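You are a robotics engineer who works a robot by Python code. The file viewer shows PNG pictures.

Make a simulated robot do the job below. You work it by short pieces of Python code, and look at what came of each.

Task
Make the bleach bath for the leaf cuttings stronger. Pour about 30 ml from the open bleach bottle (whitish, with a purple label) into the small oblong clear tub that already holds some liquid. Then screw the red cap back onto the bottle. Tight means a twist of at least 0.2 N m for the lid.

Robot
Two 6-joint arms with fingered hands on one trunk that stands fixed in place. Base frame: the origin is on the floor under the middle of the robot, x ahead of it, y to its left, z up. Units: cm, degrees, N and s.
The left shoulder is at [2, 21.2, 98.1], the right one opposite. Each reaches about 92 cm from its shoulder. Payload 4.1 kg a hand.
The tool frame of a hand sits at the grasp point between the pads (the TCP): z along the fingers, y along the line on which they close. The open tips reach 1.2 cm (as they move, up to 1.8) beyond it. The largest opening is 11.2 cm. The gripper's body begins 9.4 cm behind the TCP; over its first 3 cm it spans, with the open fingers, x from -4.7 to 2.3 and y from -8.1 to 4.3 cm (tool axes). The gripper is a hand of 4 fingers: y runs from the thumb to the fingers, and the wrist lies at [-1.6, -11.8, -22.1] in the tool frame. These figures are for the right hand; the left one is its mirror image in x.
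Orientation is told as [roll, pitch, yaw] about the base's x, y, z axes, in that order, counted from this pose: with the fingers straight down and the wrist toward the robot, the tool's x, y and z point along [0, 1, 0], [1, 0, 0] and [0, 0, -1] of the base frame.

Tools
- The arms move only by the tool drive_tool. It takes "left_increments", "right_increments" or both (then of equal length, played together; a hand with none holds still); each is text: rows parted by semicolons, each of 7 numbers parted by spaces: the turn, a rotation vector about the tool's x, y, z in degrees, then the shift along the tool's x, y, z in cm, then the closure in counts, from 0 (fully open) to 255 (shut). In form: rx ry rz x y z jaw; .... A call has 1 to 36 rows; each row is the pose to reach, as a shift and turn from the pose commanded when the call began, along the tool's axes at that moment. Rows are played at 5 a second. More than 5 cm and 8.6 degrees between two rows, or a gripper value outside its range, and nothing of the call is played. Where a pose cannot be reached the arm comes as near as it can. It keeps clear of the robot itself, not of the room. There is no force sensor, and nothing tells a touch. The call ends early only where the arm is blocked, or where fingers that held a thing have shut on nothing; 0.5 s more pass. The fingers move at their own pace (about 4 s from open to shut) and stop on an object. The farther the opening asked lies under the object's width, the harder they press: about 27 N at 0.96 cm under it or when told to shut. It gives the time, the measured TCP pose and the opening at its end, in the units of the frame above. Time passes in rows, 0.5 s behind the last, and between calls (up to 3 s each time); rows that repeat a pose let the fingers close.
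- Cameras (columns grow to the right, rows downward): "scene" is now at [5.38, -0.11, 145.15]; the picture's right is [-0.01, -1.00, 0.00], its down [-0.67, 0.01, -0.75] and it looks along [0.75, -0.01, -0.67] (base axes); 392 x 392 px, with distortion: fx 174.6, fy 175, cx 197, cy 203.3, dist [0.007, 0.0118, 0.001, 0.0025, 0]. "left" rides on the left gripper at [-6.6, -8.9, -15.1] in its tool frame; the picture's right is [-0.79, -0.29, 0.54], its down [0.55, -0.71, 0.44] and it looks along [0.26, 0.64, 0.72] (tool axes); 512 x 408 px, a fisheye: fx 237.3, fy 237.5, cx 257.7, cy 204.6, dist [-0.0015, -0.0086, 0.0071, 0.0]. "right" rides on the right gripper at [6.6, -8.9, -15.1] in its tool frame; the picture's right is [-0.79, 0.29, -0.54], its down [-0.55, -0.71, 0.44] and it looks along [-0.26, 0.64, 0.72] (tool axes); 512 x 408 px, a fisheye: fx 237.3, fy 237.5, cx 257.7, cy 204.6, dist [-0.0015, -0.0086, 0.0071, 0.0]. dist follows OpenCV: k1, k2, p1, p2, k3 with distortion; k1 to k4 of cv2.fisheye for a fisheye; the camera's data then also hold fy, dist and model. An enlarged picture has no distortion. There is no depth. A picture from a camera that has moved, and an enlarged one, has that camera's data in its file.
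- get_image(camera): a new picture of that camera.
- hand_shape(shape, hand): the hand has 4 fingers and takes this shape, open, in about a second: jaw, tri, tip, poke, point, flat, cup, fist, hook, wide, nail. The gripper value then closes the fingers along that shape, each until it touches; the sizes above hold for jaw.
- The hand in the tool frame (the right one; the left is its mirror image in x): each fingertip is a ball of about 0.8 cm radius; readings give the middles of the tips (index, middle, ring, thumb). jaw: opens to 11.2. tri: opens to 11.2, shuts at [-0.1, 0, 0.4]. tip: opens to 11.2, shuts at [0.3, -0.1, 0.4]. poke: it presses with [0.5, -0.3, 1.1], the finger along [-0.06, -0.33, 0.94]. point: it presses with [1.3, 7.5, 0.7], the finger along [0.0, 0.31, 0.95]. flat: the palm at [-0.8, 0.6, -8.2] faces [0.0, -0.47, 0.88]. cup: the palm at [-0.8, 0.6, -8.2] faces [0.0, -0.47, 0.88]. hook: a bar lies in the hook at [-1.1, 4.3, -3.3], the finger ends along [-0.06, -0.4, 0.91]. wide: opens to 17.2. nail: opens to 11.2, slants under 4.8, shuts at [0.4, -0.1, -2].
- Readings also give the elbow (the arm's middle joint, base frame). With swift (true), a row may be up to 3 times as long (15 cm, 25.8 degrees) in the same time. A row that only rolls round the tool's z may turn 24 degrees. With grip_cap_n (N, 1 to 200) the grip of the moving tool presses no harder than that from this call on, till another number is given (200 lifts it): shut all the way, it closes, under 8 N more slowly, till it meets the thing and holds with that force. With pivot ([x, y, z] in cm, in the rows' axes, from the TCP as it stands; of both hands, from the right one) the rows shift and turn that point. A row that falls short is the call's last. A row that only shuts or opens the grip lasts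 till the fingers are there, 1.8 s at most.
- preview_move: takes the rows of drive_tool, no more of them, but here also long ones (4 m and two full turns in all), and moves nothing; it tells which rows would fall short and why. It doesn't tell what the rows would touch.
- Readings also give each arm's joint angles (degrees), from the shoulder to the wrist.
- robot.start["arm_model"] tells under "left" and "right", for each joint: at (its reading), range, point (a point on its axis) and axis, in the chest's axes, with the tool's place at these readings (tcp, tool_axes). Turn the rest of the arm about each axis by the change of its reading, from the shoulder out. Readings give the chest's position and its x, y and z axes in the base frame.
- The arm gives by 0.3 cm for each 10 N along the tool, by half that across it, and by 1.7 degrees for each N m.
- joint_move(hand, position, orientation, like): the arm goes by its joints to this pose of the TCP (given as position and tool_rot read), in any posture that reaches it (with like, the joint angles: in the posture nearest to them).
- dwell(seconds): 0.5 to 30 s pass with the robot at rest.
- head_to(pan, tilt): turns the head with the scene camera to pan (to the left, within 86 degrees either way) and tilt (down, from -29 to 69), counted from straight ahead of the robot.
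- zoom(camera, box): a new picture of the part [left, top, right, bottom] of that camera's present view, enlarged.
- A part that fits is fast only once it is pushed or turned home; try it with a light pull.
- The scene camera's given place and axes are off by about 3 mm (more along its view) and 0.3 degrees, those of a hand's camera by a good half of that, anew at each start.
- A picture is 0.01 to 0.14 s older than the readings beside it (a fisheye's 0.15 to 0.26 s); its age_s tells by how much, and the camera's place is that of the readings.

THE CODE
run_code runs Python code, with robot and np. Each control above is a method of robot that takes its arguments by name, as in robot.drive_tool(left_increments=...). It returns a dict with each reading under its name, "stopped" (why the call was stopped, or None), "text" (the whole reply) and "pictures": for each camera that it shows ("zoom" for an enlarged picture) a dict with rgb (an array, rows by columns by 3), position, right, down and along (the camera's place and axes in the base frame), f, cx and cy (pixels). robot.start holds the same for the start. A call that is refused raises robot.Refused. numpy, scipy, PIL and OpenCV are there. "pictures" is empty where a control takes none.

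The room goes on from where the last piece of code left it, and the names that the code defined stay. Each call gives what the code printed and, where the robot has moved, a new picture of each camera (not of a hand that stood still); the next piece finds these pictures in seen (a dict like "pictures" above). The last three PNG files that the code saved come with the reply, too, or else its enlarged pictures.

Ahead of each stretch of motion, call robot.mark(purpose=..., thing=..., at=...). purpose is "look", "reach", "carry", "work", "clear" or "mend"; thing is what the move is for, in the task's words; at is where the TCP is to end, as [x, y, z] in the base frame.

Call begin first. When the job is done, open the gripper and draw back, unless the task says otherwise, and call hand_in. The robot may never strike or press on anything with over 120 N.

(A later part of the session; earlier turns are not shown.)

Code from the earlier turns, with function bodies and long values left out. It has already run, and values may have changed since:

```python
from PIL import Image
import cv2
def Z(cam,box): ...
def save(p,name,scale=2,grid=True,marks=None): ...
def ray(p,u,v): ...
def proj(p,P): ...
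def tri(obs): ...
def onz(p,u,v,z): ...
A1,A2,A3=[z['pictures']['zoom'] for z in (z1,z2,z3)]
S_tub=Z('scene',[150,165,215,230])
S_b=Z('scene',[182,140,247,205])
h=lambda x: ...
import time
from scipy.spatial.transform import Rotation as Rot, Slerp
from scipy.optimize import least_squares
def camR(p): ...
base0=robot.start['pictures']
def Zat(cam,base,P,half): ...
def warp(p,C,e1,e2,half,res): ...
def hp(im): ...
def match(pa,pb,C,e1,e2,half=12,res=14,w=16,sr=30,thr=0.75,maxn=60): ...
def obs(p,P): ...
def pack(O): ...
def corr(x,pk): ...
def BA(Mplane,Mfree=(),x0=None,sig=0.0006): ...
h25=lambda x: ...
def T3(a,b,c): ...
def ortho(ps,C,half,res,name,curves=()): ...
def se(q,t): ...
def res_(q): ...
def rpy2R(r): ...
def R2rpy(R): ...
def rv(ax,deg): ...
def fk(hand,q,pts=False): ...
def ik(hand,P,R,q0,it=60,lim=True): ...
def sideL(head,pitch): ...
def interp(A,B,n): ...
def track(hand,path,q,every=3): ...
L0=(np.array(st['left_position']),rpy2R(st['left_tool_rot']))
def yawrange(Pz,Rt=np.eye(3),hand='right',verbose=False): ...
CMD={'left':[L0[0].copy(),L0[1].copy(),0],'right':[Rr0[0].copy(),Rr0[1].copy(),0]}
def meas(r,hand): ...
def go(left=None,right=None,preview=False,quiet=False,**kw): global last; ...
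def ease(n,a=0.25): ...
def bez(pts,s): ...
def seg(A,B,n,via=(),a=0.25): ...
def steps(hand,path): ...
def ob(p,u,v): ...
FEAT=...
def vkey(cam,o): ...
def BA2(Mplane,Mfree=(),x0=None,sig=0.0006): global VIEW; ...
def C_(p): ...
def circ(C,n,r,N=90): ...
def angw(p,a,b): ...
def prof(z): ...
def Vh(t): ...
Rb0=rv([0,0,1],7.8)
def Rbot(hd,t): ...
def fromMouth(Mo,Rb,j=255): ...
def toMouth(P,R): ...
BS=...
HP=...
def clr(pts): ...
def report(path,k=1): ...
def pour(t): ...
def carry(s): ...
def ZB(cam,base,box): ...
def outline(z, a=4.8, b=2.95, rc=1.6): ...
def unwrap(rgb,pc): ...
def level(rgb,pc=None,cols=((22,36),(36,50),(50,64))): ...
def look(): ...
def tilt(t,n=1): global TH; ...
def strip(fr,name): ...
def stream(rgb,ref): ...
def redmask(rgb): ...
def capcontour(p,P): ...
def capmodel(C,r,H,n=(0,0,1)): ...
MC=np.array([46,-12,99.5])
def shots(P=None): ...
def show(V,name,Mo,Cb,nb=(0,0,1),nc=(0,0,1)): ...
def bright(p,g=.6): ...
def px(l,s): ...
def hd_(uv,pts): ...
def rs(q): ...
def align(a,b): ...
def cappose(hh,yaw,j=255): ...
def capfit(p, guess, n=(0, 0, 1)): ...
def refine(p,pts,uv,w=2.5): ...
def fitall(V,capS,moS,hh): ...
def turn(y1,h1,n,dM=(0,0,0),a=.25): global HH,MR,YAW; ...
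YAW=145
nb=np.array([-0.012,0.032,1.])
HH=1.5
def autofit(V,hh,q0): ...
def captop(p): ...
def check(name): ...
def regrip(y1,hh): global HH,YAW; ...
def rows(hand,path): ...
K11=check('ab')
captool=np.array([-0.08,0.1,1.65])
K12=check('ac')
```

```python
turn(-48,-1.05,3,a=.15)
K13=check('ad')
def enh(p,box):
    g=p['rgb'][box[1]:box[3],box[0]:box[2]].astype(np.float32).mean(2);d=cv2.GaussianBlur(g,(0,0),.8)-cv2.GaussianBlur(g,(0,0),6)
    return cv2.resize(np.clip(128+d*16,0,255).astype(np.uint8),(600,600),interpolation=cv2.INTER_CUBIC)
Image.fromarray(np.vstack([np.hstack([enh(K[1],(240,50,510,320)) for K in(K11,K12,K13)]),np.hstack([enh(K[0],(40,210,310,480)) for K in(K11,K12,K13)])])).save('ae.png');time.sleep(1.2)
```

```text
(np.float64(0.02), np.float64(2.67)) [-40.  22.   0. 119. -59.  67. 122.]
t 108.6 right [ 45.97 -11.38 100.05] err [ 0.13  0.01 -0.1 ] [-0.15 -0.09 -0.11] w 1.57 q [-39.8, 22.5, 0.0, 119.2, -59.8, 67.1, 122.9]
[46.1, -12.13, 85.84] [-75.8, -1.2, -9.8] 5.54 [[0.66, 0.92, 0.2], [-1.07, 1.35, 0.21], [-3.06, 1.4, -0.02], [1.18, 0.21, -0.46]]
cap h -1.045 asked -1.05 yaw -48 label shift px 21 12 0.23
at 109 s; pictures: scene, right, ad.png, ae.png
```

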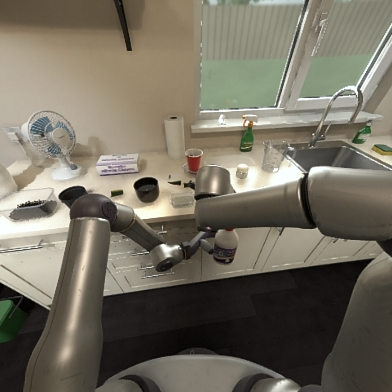

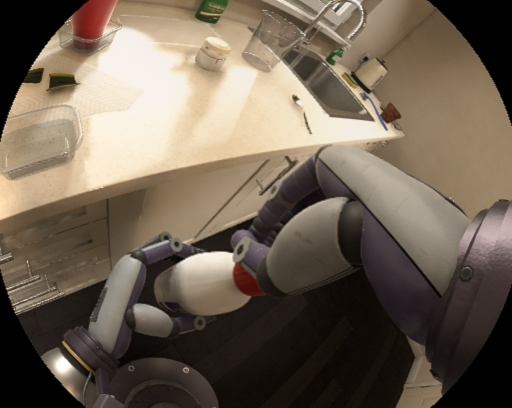

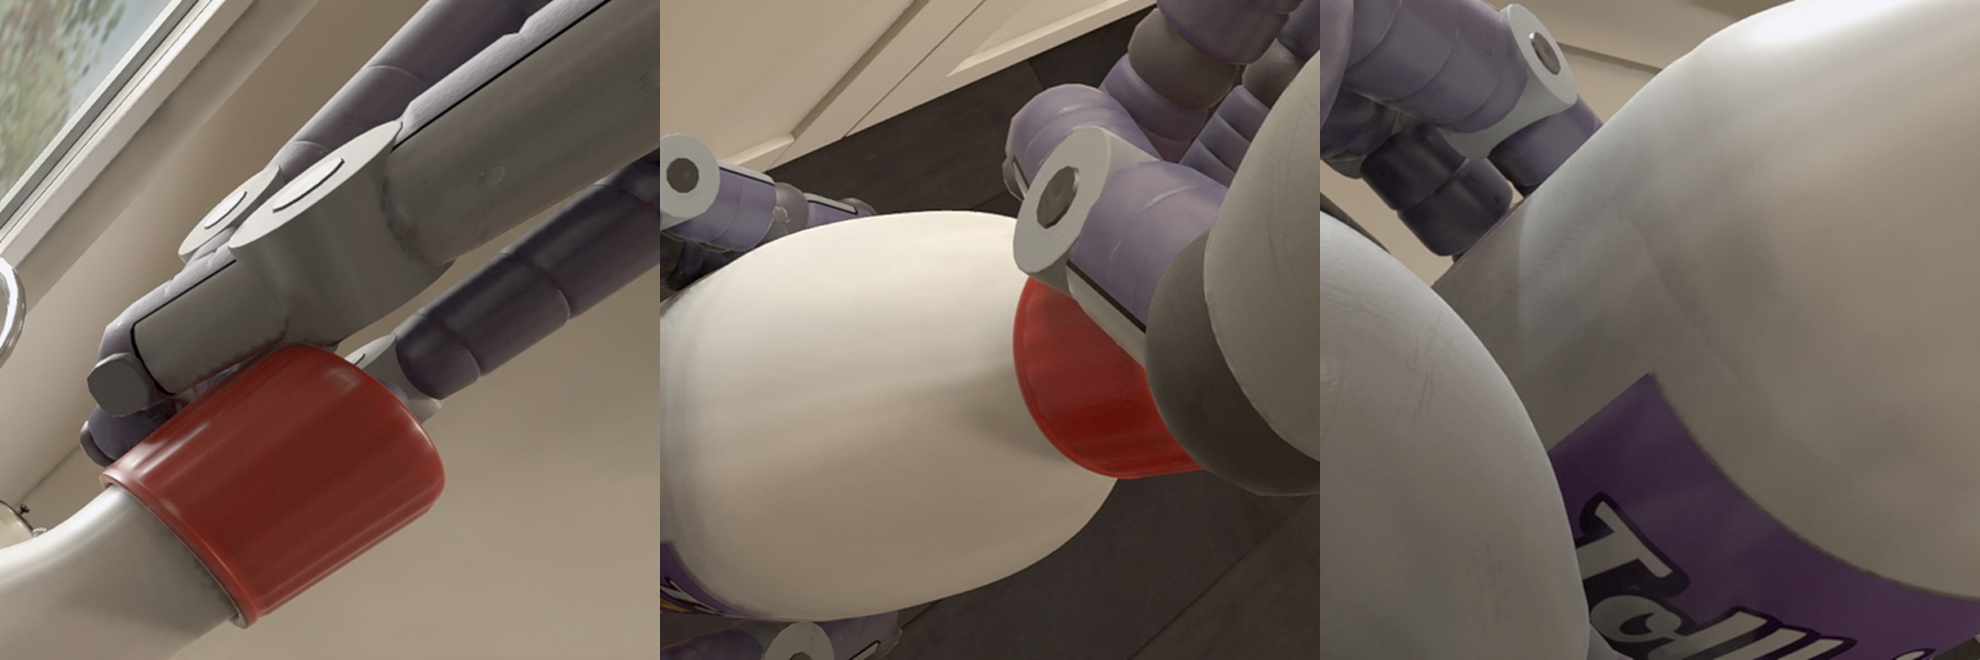

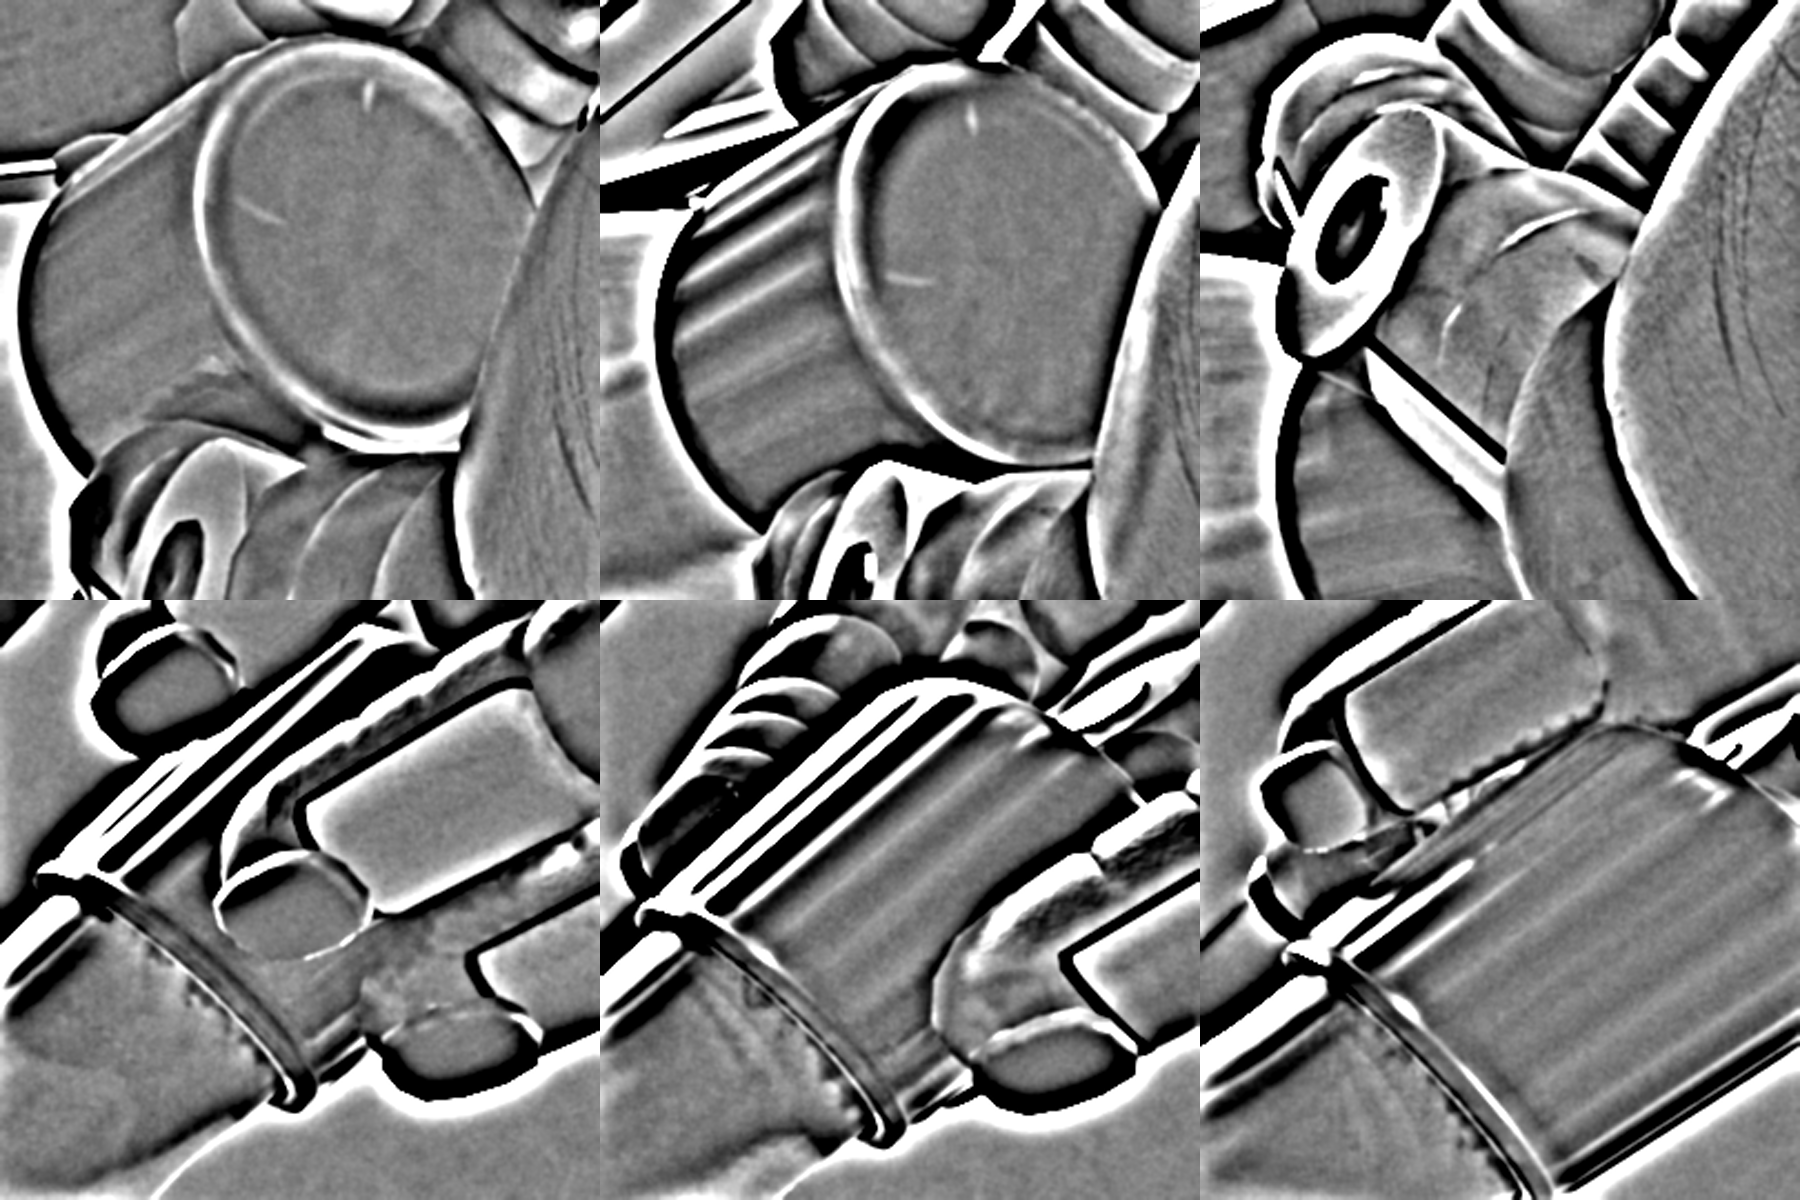

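```python
P,R,_=CMD['right']
p=[(P+d,R,j) for d,j in [([.5,0,.3],235),([1.1,0.1,1.2],225),([1.3,0.1,2.6],205),([1.0,-0.2,4.0],175),([0.5,-0.8,4.8],150)]]
robot.mark(purpose='clear',thing='red cap',at=p[-1][0].tolist())
r=go(right=p);print(r['right_fingertips'],r['left_position'],r['left_tool_rot'],r['left_fingertips'])
br=robot.get_image(camera='right')['pictures']['right'];bl=robot.get_image(camera='left')['pictures']['left']
R14=Zat('right',br,MC+[0,0,1],44);K14=check('af');Sb6=Zat('scene',base0['scene'],MC-[0,0,11],36)
def enh2(p):
    g=p['rgb'].astype(np.float32).mean(2);d=cv2.GaussianBlur(g,(0,0),.8)-cv2.GaussianBlur(g,(0,0),6)
    return np.clip(p['rgb']*1.0+d[...,None]*10,0,255).astype(np.uint8)
save(enh2(R14),'ag.png');save(bright(Sb6),'ah.png',2.6);time.sleep(1.2)
```

```text
t 110.1 right [ 46.36 -12.06 104.96] err [0.02 0.13 0.01] [-0.15 -0.09 -0.11] w 4.25 q [-40.9, 20.3, 0.0, 111.8, -56.2, 72.7, 114.6]
[[0.9, 2.96, 0.36], [-1.06, 3.03, 0.39], [-3.07, 2.97, 0.01], [0.06, -3.11, 0.24]] [46.02, -12.0, 85.79] [-75.9, 0.2, -9.8] [[-0.89, 3.61, 0.51], [1.14, 3.66, 0.52], [3.18, 3.51, 0.08], [-0.3, -4.23, 0.27]]
cap h -0.785 asked -1.05 yaw -48 label shift px 28 -17 0.64
at 110 s; pictures: scene, right, af.png, ag.png, ah.png
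```

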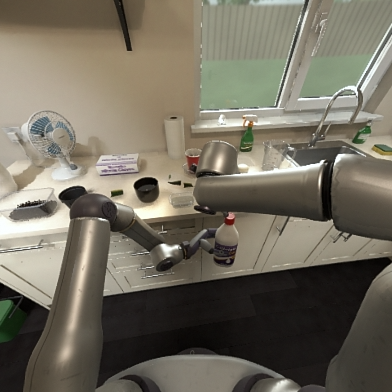

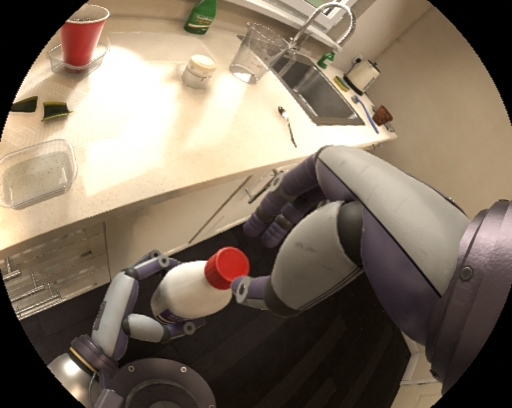

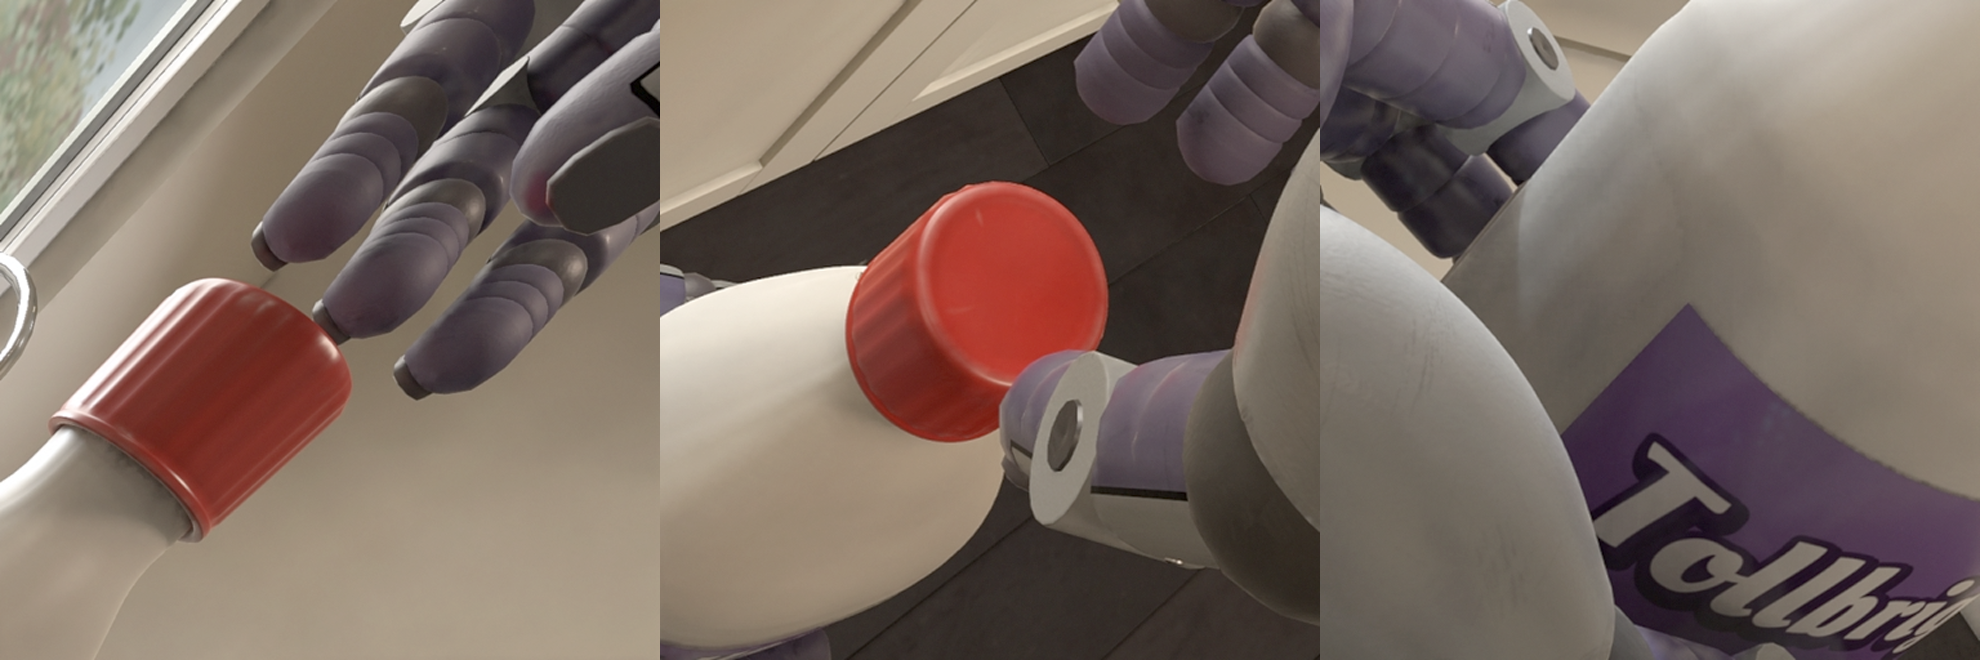

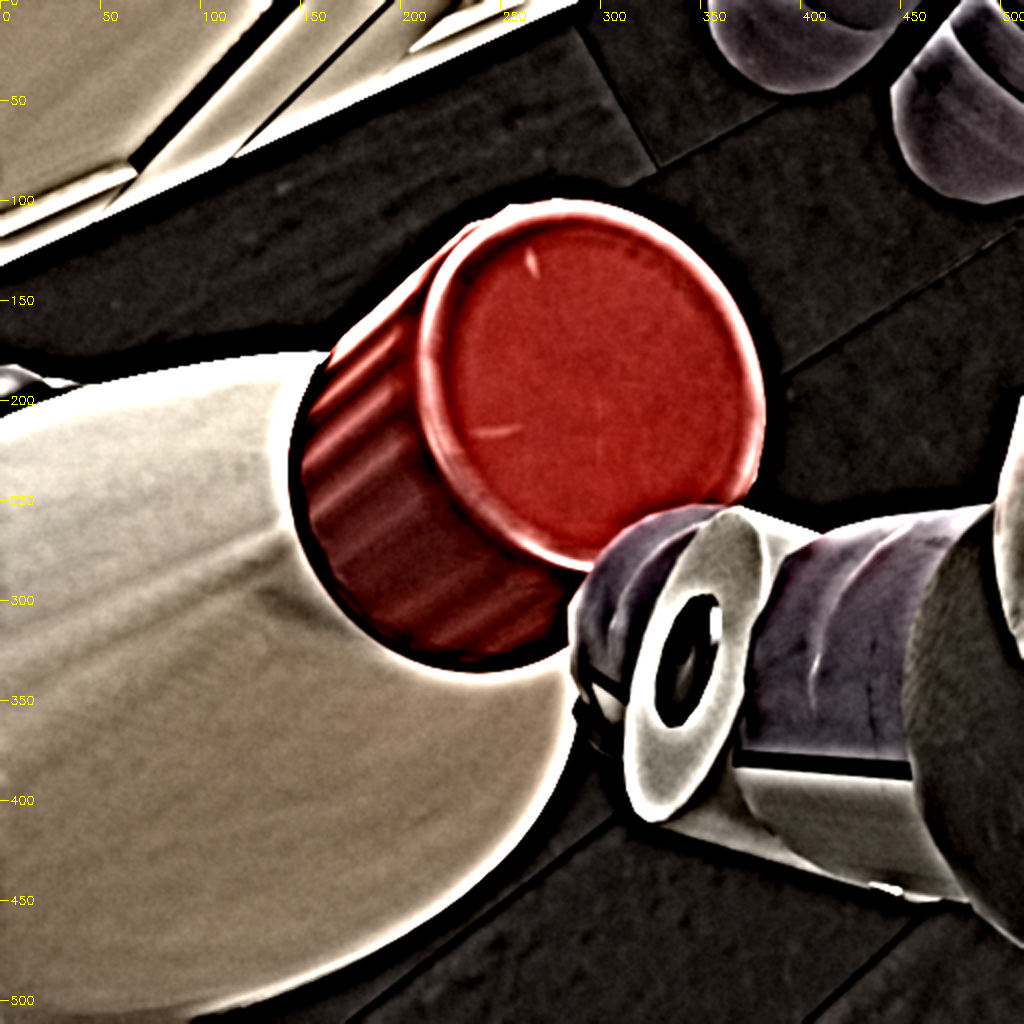

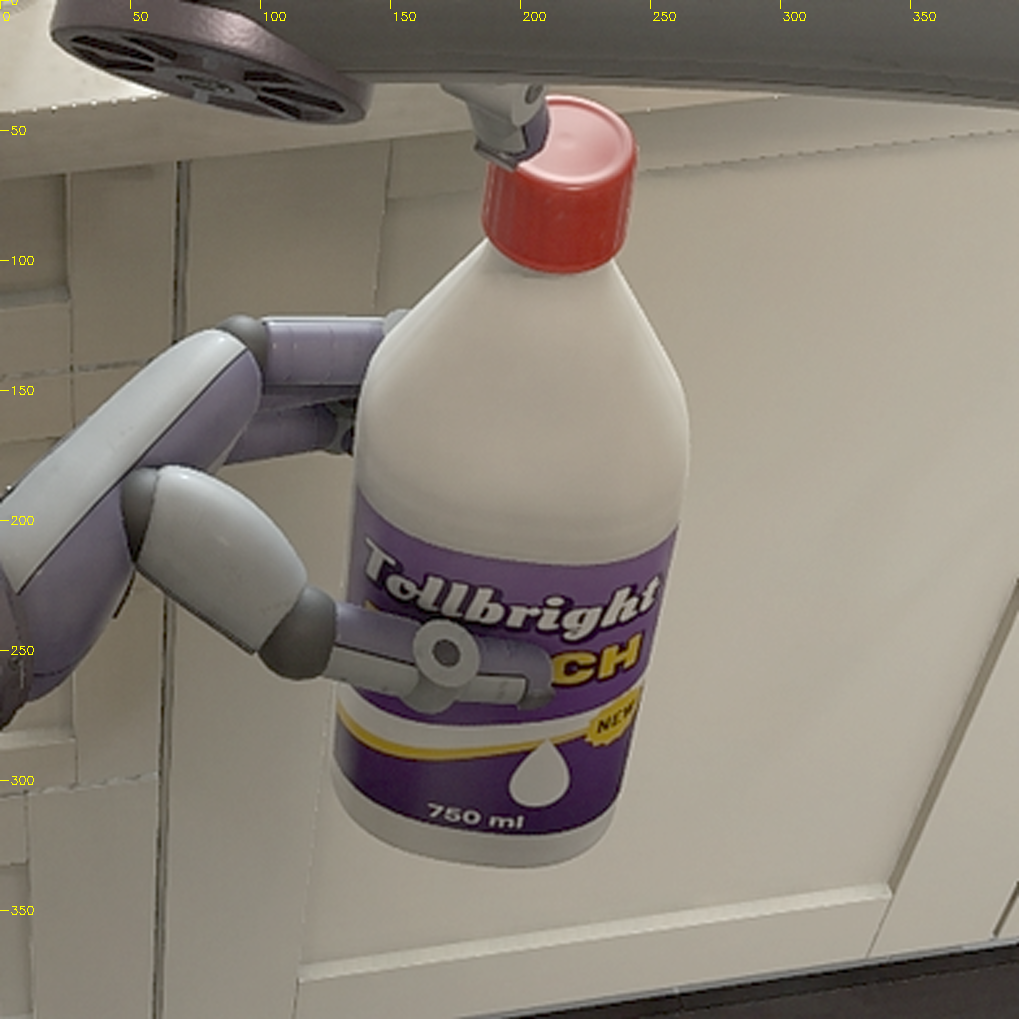

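```python
def scang(p,a,b,z=101.5):
    A_=onz(C_(p),*a,z);B_=onz(C_(p),*b,z);d=A_-B_;return np.degrees(np.arctan2(d[1],d[0])).round(1),np.linalg.norm(d).round(2)
e=lambda x,y:(240+(x+.5)*.45-.5,50+(y+.5)*.45-.5)
print('regrip',scang(K11[1],e(369,94),e(258,210)),'tight',scang(K12[1],e(372,118),e(310,280)),'now',scang(R14,(h(532),h(262)),(h(498),h(432))))
# bottle pose from marks whose places on the standing bottle are known
F0={k:tri([(C_(p),u,v) for p,u,v in f])[0] for k,f in FEAT.items()};F0['drop']=T3((581,738),(485,846),(591,726))[0]
F0['ml']=T3((556,841),(429,922),(625,826))[0]
print(F0);m0=F0['mouth']
L14b=dict(K14[2]);L14=dict(K14[0])
cs=[px([(50,422),(130,340),(175,294),(210,278),(260,287),(310,318),(345,360),(350,400),(300,449),(240,504),(200,541)],660/512),
px([(289,470),(297,415),(320,368),(305,548),(370,635),(470,673),(540,662),(400,294),(460,238),(570,199),(660,224),(735,300),(765,410)],2),
px([(570,96),(615,112),(638,152),(630,215),(612,258),(565,273),(520,266),(488,240),(482,215)],2.6)]
cv_=[C_(L14),C_(R14),C_(Sb6)]
def rs(q):
    R=Rot.from_rotvec(q[3:6]).as_matrix();W=lambda k:q[:3]+R@(F0[k]-m0)
    r=[hd_(proj(p,capmodel(q[:3]+R[:,2]*q[6],1.77,2.8,R[:,2])),c)*.3 for p,c in zip(cv_,cs)]
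    r+=[(proj(C_(L14b),W('TL'))[0]-px([(368,303)],660/512)[0])*.3,proj(cv_[2],W('drop'))[0]-px([(546,739)],2.6)[0],proj(cv_[2],W('ml'))[0]-px([(522,817)],2.6)[0],proj(cv_[2],W('TL'))[0]-px([(358,481)],2.6)[0]]
    return np.r_[np.concatenate(r),(q[6]+.7)/.1]
s_=least_squares(rs,np.r_[MC,0,0,np.radians(-17),-.7]);QB=s_.x;RB=Rot.from_rotvec(QB[3:6]).as_matrix()
print(QB[:3],np.degrees(QB[3:6]),QB[6],'axis',np.degrees(RB[:2,2]),s_.fun[-9:])
```

```text
regrip (np.float64(119.3), np.float64(1.52)) tight (np.float64(-41.6), np.float64(1.55)) now (np.float64(-36.1), np.float64(1.54))
{'mouth': array([ 69.49,  -9.08, 115.39]), 'TL': array([ 67.36,  -5.08, 105.87]), 'BL': array([67.33, -5.06, 93.18]), 'drop': array([ 66.35, -11.21,  98.  ]), 'ml': array([ 66.32, -10.84,  94.16])}
[ 46.58 -12.16  99.46] [ -1.15   3.1  -20.77] -0.5175287051083912 axis [3.24 0.57] [ 1.1   1.27  0.4   1.14 -0.56 -0.37  0.79 -2.93  1.82]
at 110 s; pictures: none, as the robot has not moved
```

```python
def bpose(q): return q[:3],Rot.from_rotvec(q[3:6]).as_matrix()
def hit(p,u,v,M,R):
    o,d=ray(p,u,v);t=np.arange(5,25,.005);X_=((o+t[:,None]*d)-M)@R@Rb0;f=(abs(X_[:,0])/3.32)**2.6+(abs(X_[:,1])/4.37)**2.6
    k=np.argmax(f<1);return Rb0@X_[k] if k>0 else None
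def lab_tracks(a,b):
    g=lambda p:cv2.createCLAHE(2,(4,4)).apply(cv2.cvtColor(p['rgb'],cv2.COLOR_RGB2GRAY))
    sf=cv2.SIFT_create(contrastThreshold=.01);m=np.zeros((512,512),np.uint8);m[220:500,225:]=1
    ka,da=sf.detectAndCompute(g(a),m);kb,db=sf.detectAndCompute(g(b),m)
    mm=[x for x,y in cv2.BFMatcher().knnMatch(da,db,k=2) if x.distance<.6*y.distance]
    A_=np.array([ka[x.queryIdx].pt for x in mm]);B_=np.array([kb[x.trainIdx].pt for x in mm]);d=B_-A_;ok=np.linalg.norm(d-np.median(d,0),axis=1)<25
    return A_[ok],B_[ok]
M14,R14_=bpose(QB)
def relfit(K,capL,capR,tl):
    A_,B_=lab_tracks(K14[2],K[2]);A_=np.vstack([A_,px([(368,303)]*3,660/512)]);B_=np.vstack([B_,px([tl]*3,660/512)])
    H_=[hit(C_(K14[2]),*a,M14,R14_) for a in A_];ok=[x is not None for x in H_];X3=np.array([x for x in H_ if x is not None]);B_=B_[ok]
    c0,c1,c2=[C_(p) for p in K]
    def rs(q):
        M,R=bpose(q);cm=capmodel(M+R[:,2]*QB[6],1.77,2.8,R[:,2])
        return np.r_[(proj(c2,M+X3@R.T)-B_).ravel(),hd_(proj(c0,cm),px(capL,660/512))*.7,hd_(proj(c1,cm+q[6:9]),px(capR,660/512))*.7,q[6:9]/.1]
    s=least_squares(rs,np.r_[QB[:6],0,0,0],loss='soft_l1');print(len(X3),s.x[:3],np.degrees(s.x[3:6]),s.x[6:],np.median(abs(s.fun)));return s.x
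q12=relfit(K12,[(74,457),(140,388),(190,341),(220,319),(250,314),(290,326),(340,360),(216,586),(248,560)],[(342,250),(350,205),(360,315),(395,366),(400,158),(440,130),(490,101),(530,100),(580,122),(620,165)],(338,326))
def scang2(p,a,b,M,R):
    out=[]
    for uv in (a,b):
        o,d=ray(C_(p),*uv);n=R[:,2];c=M+n*(QB[6]+2.75);out.append(R.T@(o+d*((c-o)@n)/(d@n)-c))
    d=out[0]-out[1];return np.degrees(np.arctan2(d[1],d[0])).round(1),np.linalg.norm(d).round(2),out
M12,R12=bpose(q12)
print('tight',scang2(K12[1],e(372,118),e(310,280),M12+q12[6:9],R12))
print('now',scang2(R14,(h(532),h(262)),(h(498),h(432)),M14,R14_))
```

```text
47 [ 45.56 -12.01  99.14] [ -0.84  -0.06 -24.56] [-0.08 -0.17 -0.06] 0.7265539971640562
tight (np.float64(-16.8), np.float64(1.56), [array([ 1.05,  0.45, -0.  ]), array([-0.44,  0.91, -0.  ])])
now (np.float64(-16.1), np.float64(1.55), [array([ 0.89,  0.34, -0.  ]), array([-0.6 ,  0.77,  0.  ])])
at 110 s; pictures: none, as the robot has not moved
```

```python
PL,RL,_=CMD['left'];Rbn=RB@Rb0
tb=Rbn.T@(PL-QB[:3]);Rtb=Rbn.T@RL
TG=fromMouth(m0+[-.1,0,0.45],Rb0);print(TG[0],R2rpy(TG[1]))
N=27;sl=Slerp([0,1],Rot.from_matrix([RL,TG[1]]))
ctrl=[PL,PL+[0,0,14],np.array([48,-11,112]),TG[0]+[0,0,7],TG[0]]
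ss=np.linspace(0,1,400);cur=np.array([bez(ctrl,s) for s in ss]);al=np.r_[0,np.cumsum(np.linalg.norm(np.diff(cur,axis=0),axis=1))];al/=al[-1]
pL=[(PL,RL,255)]*3+[(bez(ctrl,np.interp(s,al,ss)),sl(min(1,s*1.08)).as_matrix(),255) for s in ease(N-3,.35)]
HOME=(np.array([35,-27,120.]),rpy2R([0,0,-7]),0)
pR=seg(CMD['right'],HOME,15,via=[(43,-20,114)],a=.3);pR+=[HOME]*(N-15)
report(pL,2);print(steps('left',pL),steps('right',pR))
HPR=np.vstack([HP*[-1,1,1],[[0,7,1],[0,-7,1],[6.6,-8.9,-13]]]);BS2=np.vstack([BS,circ((0,0,2.3),(0,0,1),1.8,12)])
dm=[np.linalg.norm((toMouth(a[0],a[1])[0]+BS2@toMouth(a[0],a[1])[1].T)[:,None]-(b[0]+HPR@b[1].T)[None],axis=2).min() for a,b in zip(pL,pR)];print(np.round(dm,1))
track('left',[p[:2] for p in pL],last['left_joint angles'],5);track('right',[p[:2] for p in pR[:15]],last['right_joint angles'],5)
pv=go(left=pL,right=pR,preview=True)
```

```text
[ 69.48  -8.85 102.17] [-74.88  -3.09  10.75]
0 [ 46.6 -12.2  99.5] tilt 3 bottle [10.2  8.6 14.9] hand [4.4 2.4 7.5]
2 [ 46.6 -12.2  99.5] tilt 3 bottle [10.2  8.6 14.9] hand [4.4 2.4 7.5]
4 [ 46.6 -12.2 100.3] tilt 3 bottle [10.3  8.6 14.9] hand [4.5 2.5 7.5]
6 [ 46.6 -12.1 102.7] tilt 3 bottle [10.4  8.7 14.9] hand [4.6 2.9 7.6]
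8 [ 46.8 -12.1 106.4] tilt 3 bottle [10.4  8.6 14.8] hand [4.5 5.5 7.5]
10 [ 47.6 -11.9 110.7] tilt 2 bottle [ 9.7  8.  14.2] hand [5.3 8.9 6.9]
12 [ 49.3 -11.6 114.9] tilt 2 bottle [ 8.   8.1 12.7] hand [ 7.6 11.8  6.5]
14 [ 52.2 -11.1 118.3] tilt 2 bottle [ 5.7  9.3 10.2] hand [ 9.  14.6  7.4]
16 [ 56.1 -10.6 120.4] tilt 1 bottle [ 5.  11.   7.1] hand [10.8 16.8  8.7]
18 [ 60.6 -10.  121.1] tilt 1 bottle [ 5.6 11.6  5.1] hand [11.4 17.1  9.3]
20 [ 64.8  -9.5 120.4] tilt 0 bottle [ 5.  11.   4.8] hand [10.3 16.3  8.7]
22 [ 67.9  -9.2 118.7] tilt 0 bottle [3.3 9.3 4.9] hand [ 8.5 14.5  6.6]
24 [ 69.3  -9.1 116.7] tilt 0 bottle [1.3 7.3 5. ] hand [ 6.6 12.6  5. ]
26 [ 69.4  -9.1 115.8] tilt 0 bottle [0.4 6.4 5. ] hand [ 5.7 11.7  4.3]
(np.float64(2.3), np.float64(1.27)) (np.float64(2.06), np.float64(3.49))
[ 4.1  4.4  5.   5.9  6.9  7.8  8.5  8.8  9.1  9.6 10.5 11.8 13.4 15.1 16.  16.9 18.3 20.  21.9 23.9 25.9 27.7 29.1 30.1 30.7 30.9 31. ]
4 [ 46.  -12.1  86.7] [  -5.   57.  113.  122.   56. -100.] e0.01 d1 elb [ 35.  24. 115.] wr [38. 11. 90.]
9 [ 46.6 -11.9  94.9] [-10.  44. 118. 128.  50. -96.] e0.00 d3 elb [ 30.  25. 122.] wr [37. 11. 99.]
14 [ 52.  -11.  104.7] [-15.  33. 108. 125.  35. -80.] e0.00 d4 elb [ 25.  26. 127.] wr [ 40.  11. 108.]
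19 [ 62.7  -9.6 107.2] [-15.  40.  86. 111.  24. -61.] e0.00 d5 elb [ 28.  24. 125.] wr [ 48.  10. 111.]
24 [ 69.4  -8.9 103. ] [-12.  50.  73. 109.  23. -59.] e0.01 d1 elb [ 32.  22. 120.] wr [ 53.  10. 107.]
26 [ 69.5  -8.8 102.2] [-12.  50.  73. 111.  24. -61.] e0.00 d1 elb [ 32.  23. 120.] wr [ 54.  10. 106.]
4 [ 44.  -16.6 109.9] [-39.   9. 114. -56.  70.  97.] e0.00 d5 elb [  9. -28. 134.] wr [ 33. -11. 132.]
9 [ 39.2 -22.9 116.3] [-37.  -6. 112. -49.  69.  66.] e0.00 d6 elb [  2. -34. 133.] wr [ 27. -21. 138.]
14 [ 35. -27. 120.] [-36. -15. 107. -41.  72.  44.] e0.00 d1 elb [ -3. -37. 132.] wr [ 23. -27. 142.]
every row is in reach
left fingertips at the last pose, as now bent (base frame): [[73.1, -8.8, 103.1], [73.2, -8.3, 101.1], [73.0, -7.4, 99.2], [65.4, -10.0, 102.1]]
right fingertips at the last pose, as now bent (base frame): [[38.1, -26.5, 119.5], [37.9, -28.5, 119.5], [37.6, -30.5, 119.9], [31.9, -26.7, 119.6]]
at 110 s; pictures: scene
```

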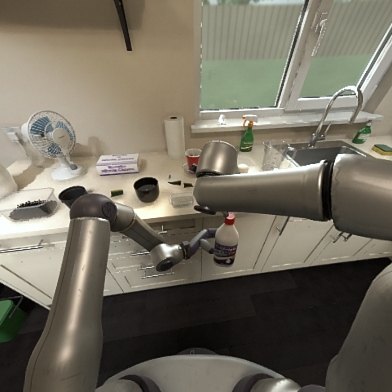

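```python
pL2=pL+[(TG[0]-[0,0,.3],TG[1],255),(TG[0]-[0,0,.5],TG[1],255)];pR2=pR+[HOME]*2
robot.mark(purpose='carry',thing='capped bleach bottle back to its place',at=pL2[-1][0].tolist())
r=go(left=pL2,right=pR2)
S9=ZB('scene',base0['scene'],[182,140,247,205])
Image.fromarray(cv2.resize(np.hstack([S_b['rgb'],S9['rgb']]),None,fx=2.2,fy=2.2,interpolation=cv2.INTER_CUBIC)).save('ai.png');time.sleep(1.2)
```

```text
t 116.4 left [ 69.43  -8.83 101.99] err [-0.05  0.02  0.32] [-0.16 -0.34  0.14] w 5.45 q [-11.2, 50.6, 0.0, 73.9, 112.6, 24.9, -62.8]
t 116.4 right [ 35.07 -26.86 119.98] err [ 0.07  0.14 -0.02] [ 0.08 -0.21  0.1 ] w 11.0 q [-35.9, -14.5, 0.0, 107.0, -41.4, 71.5, 44.0]
at 116 s; pictures: scene, right, left, ai.png
```

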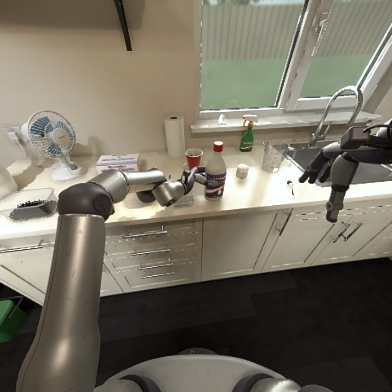

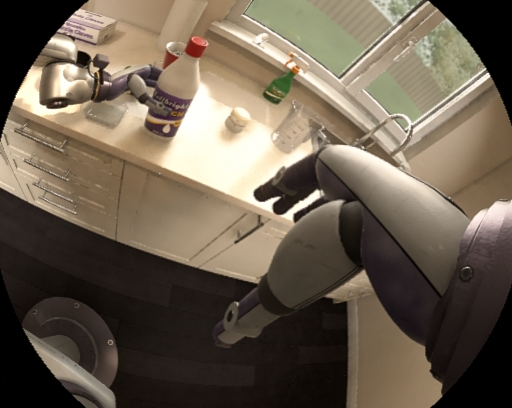

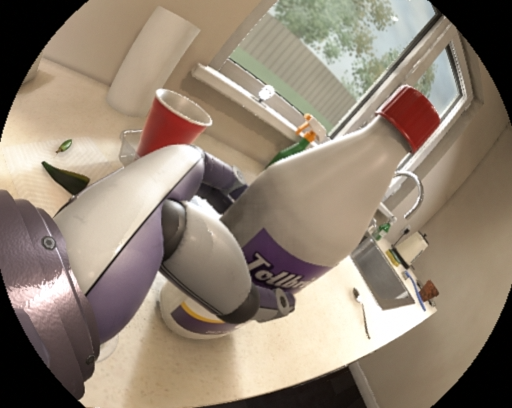

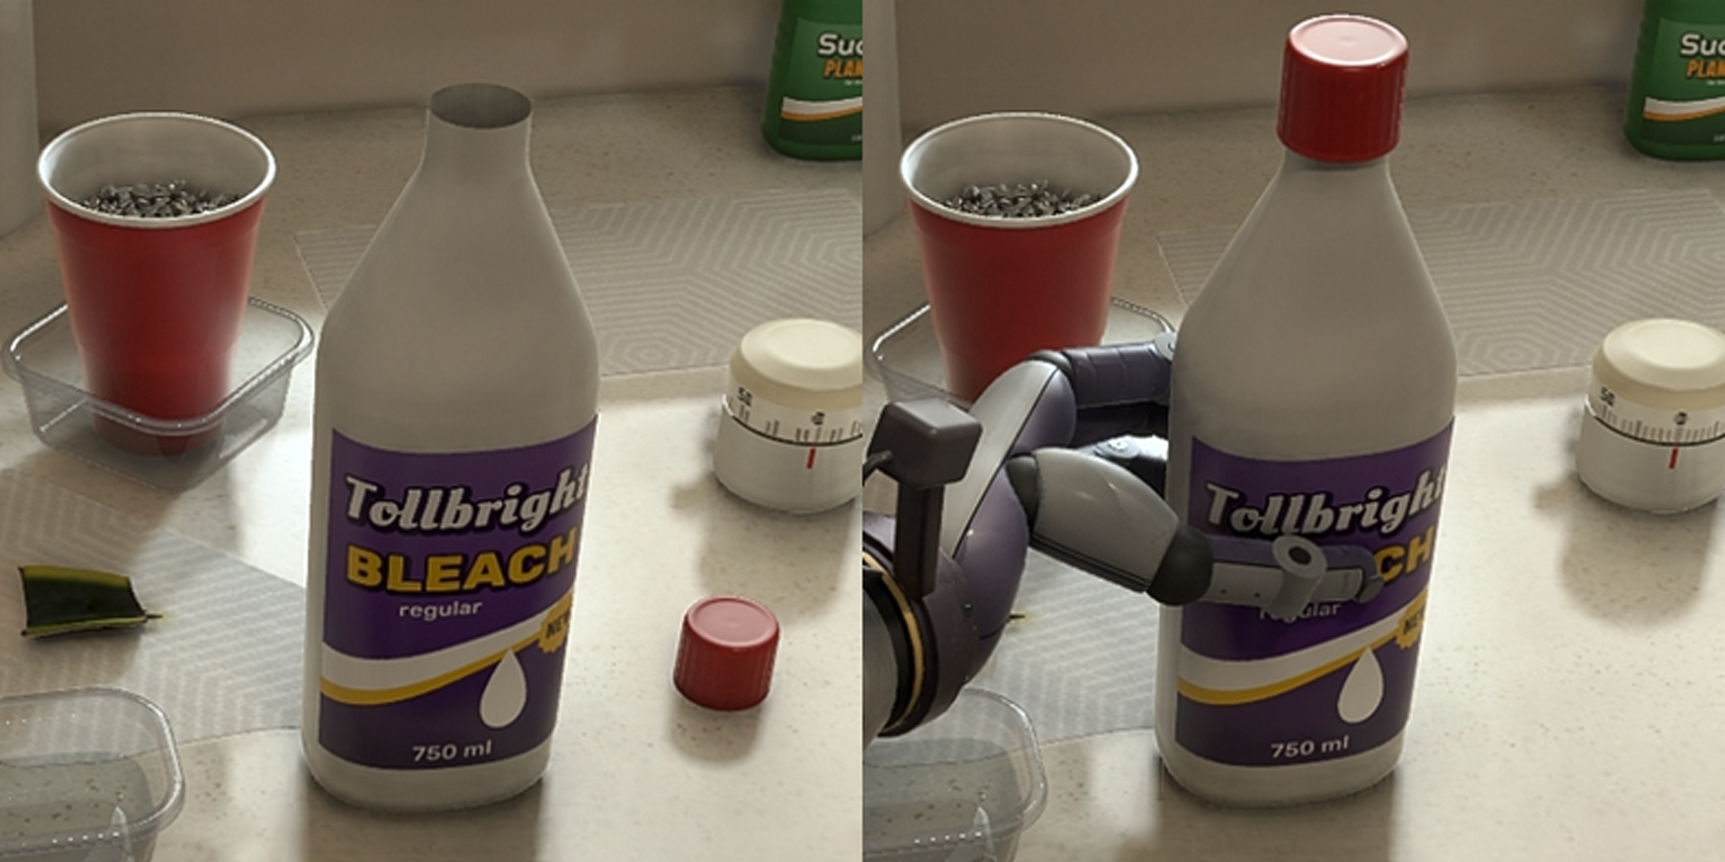

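```python
P,R,_=CMD['left'];P=P+[0,0,.25]
END=np.array([46,12,114.]);Re=Slerp([0,1],Rot.from_matrix([R,L0[1]]))(0.3).as_matrix();sl=Slerp([0,1],Rot.from_matrix([R,Re]))
p=[(P,R,125),(P,R,15)]+[(bez([P,P-14*R[:,2],P-21*R[:,2]+[-4,0,3],END],s),sl(np.clip((s-.3)/.7,0,1)).as_matrix(),15*(1-s)) for s in ease(17,.35)]
print(steps('left',p),np.min([clr(a+HP@b.T) for a,b,_ in p],0));track('left',[x[:2] for x in p],last['left_joint angles'],3)
pv=go(left=p,preview=True);assert 'every row is in reach' in pv['text']
robot.mark(purpose='clear',thing='bleach bottle',at=END.tolist())
r=go(left=p)
S10=ZB('scene',base0['scene'],[160,135,260,235]);Sq=ZB('scene',base0['scene'],[150,165,215,230])
cc=((78,90),(90,100),(100,115),(115,130),(130,140))
print(level(Sq['rgb'],C_(S_tub),cc)[:,0]-level(S_tub['rgb'],C_(S_tub),cc)[:,0])
Image.fromarray(cv2.resize(np.vstack([np.hstack([A1['rgb'],S10['rgb']]),np.hstack([S_tub['rgb'],Sq['rgb']])]),None,fx=1.8,fy=1.8,interpolation=cv2.INTER_CUBIC)).save('aj.png')
save(ZB('right',None,[75,25,225,175]),'ak.png',grid=False);time.sleep(1.2)
```

```text
(np.float64(2.83), np.float64(2.57)) [ 5.5 11.5  3.6]
2 [ 69.4  -8.4 102. ] [-11.  50.  74. 111.  25. -61.] e0.00 d0 elb [ 32.  23. 120.] wr [ 54.  11. 106.]
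5 [ 68.   -3.3 103.7] [ -7.  44.  79. 105.  27. -57.] e0.00 d3 elb [ 30.  26. 122.] wr [ 52.  16. 107.]
8 [ 64.8   3.5 106.5] [ -4.  34.  85.  92.  29. -47.] e0.00 d7 elb [ 26.  30. 125.] wr [ 49.  23. 111.]
11 [ 59.7   8.3 109.5] [ -4.  23.  91.  72.  27. -32.] e0.00 d7 elb [ 20.  31. 129.] wr [ 44.  27. 117.]
14 [ 52.4  11.2 112.3] [ -7.   9. 101.  52.  25. -16.] e0.00 d7 elb [ 11.  32. 132.] wr [ 38.  29. 122.]
17 [ 46.5  12.  113.9] [-13.  -1. 110.  35.  23.  -1.] e0.00 d4 elb [  5.  33. 133.] wr [ 32.  29. 125.]
18 [ 46.  12. 114.] [-13.  -2. 111.  34.  23.   1.] e0.01 d1 elb [  4.  33. 133.] wr [ 32.  29. 125.]
every row is in reach
left fingertips at the last pose, as now bent (base frame): [[49.5, 11.3, 114.7], [49.6, 12.6, 113.1], [49.6, 14.3, 111.8], [41.9, 11.3, 113.5]]
t 121.5 left [ 45.89  12.11 114.22] err [-0.11  0.11  0.22] [ 0.07 -0.19  0.17] w 10.94 q [-13.6, -2.0, 0.0, 110.9, 33.1, 22.7, 1.3]
[0.57 0.55 0.52 0.55 0.54]
at 121 s; pictures: scene, left, aj.png, ak.png
```

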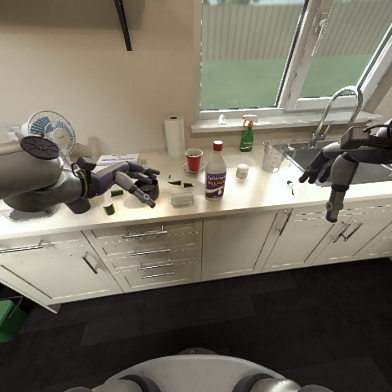

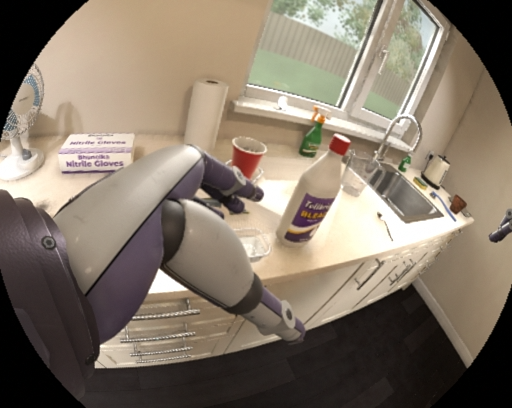

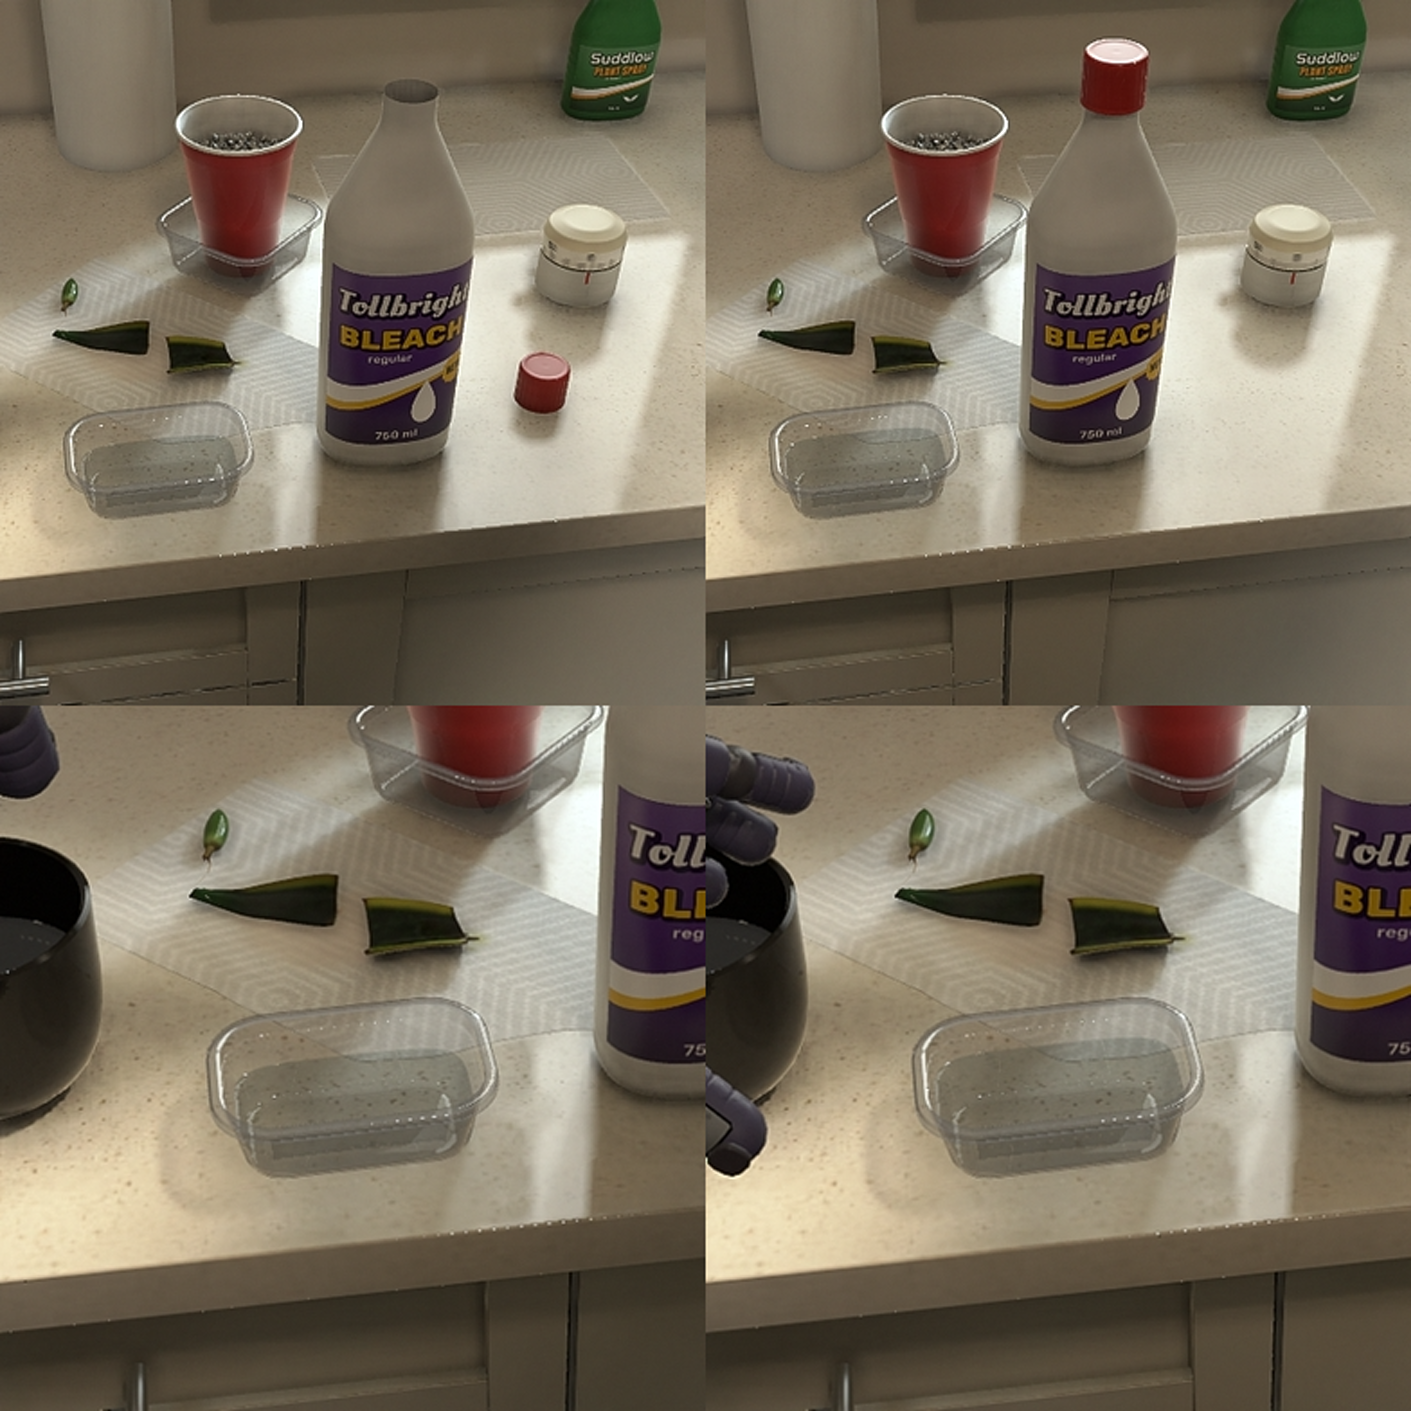

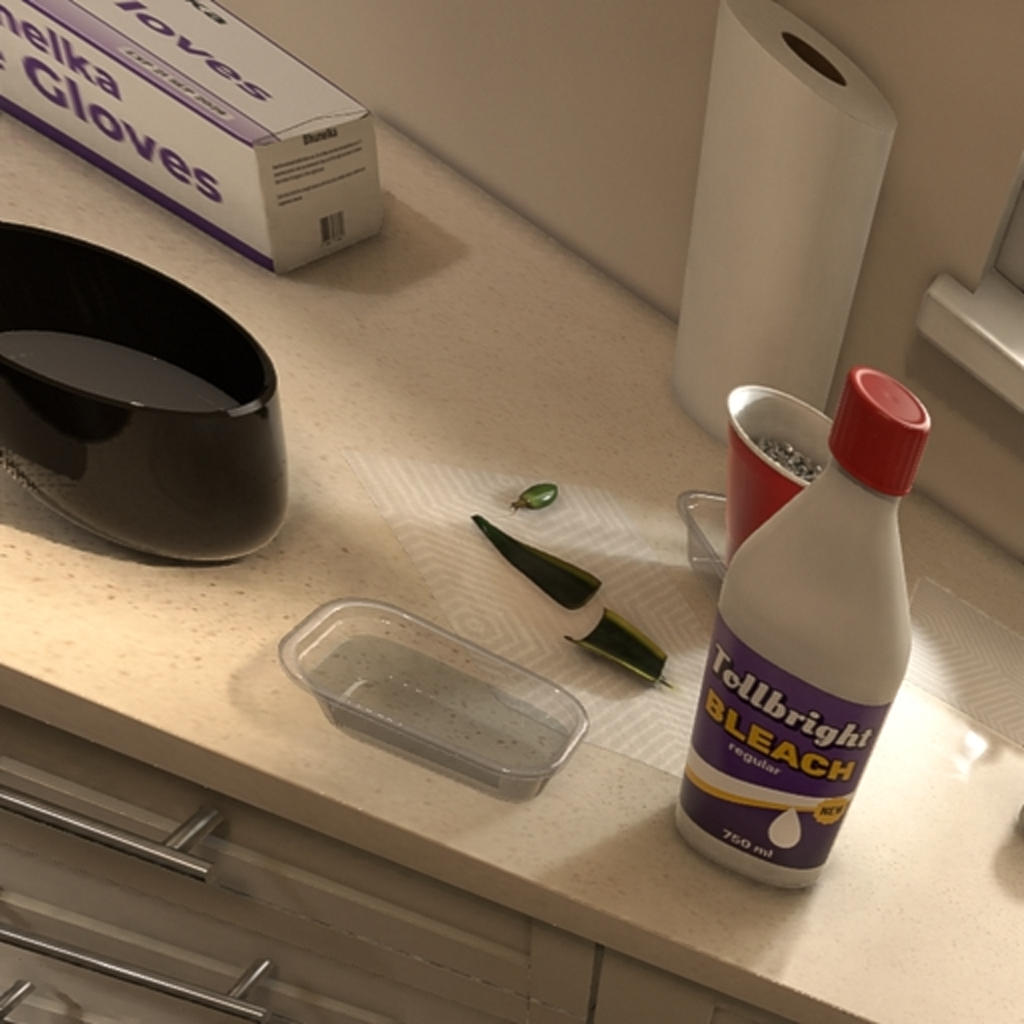

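Request:
hand_in()

```text
Handed in.
```

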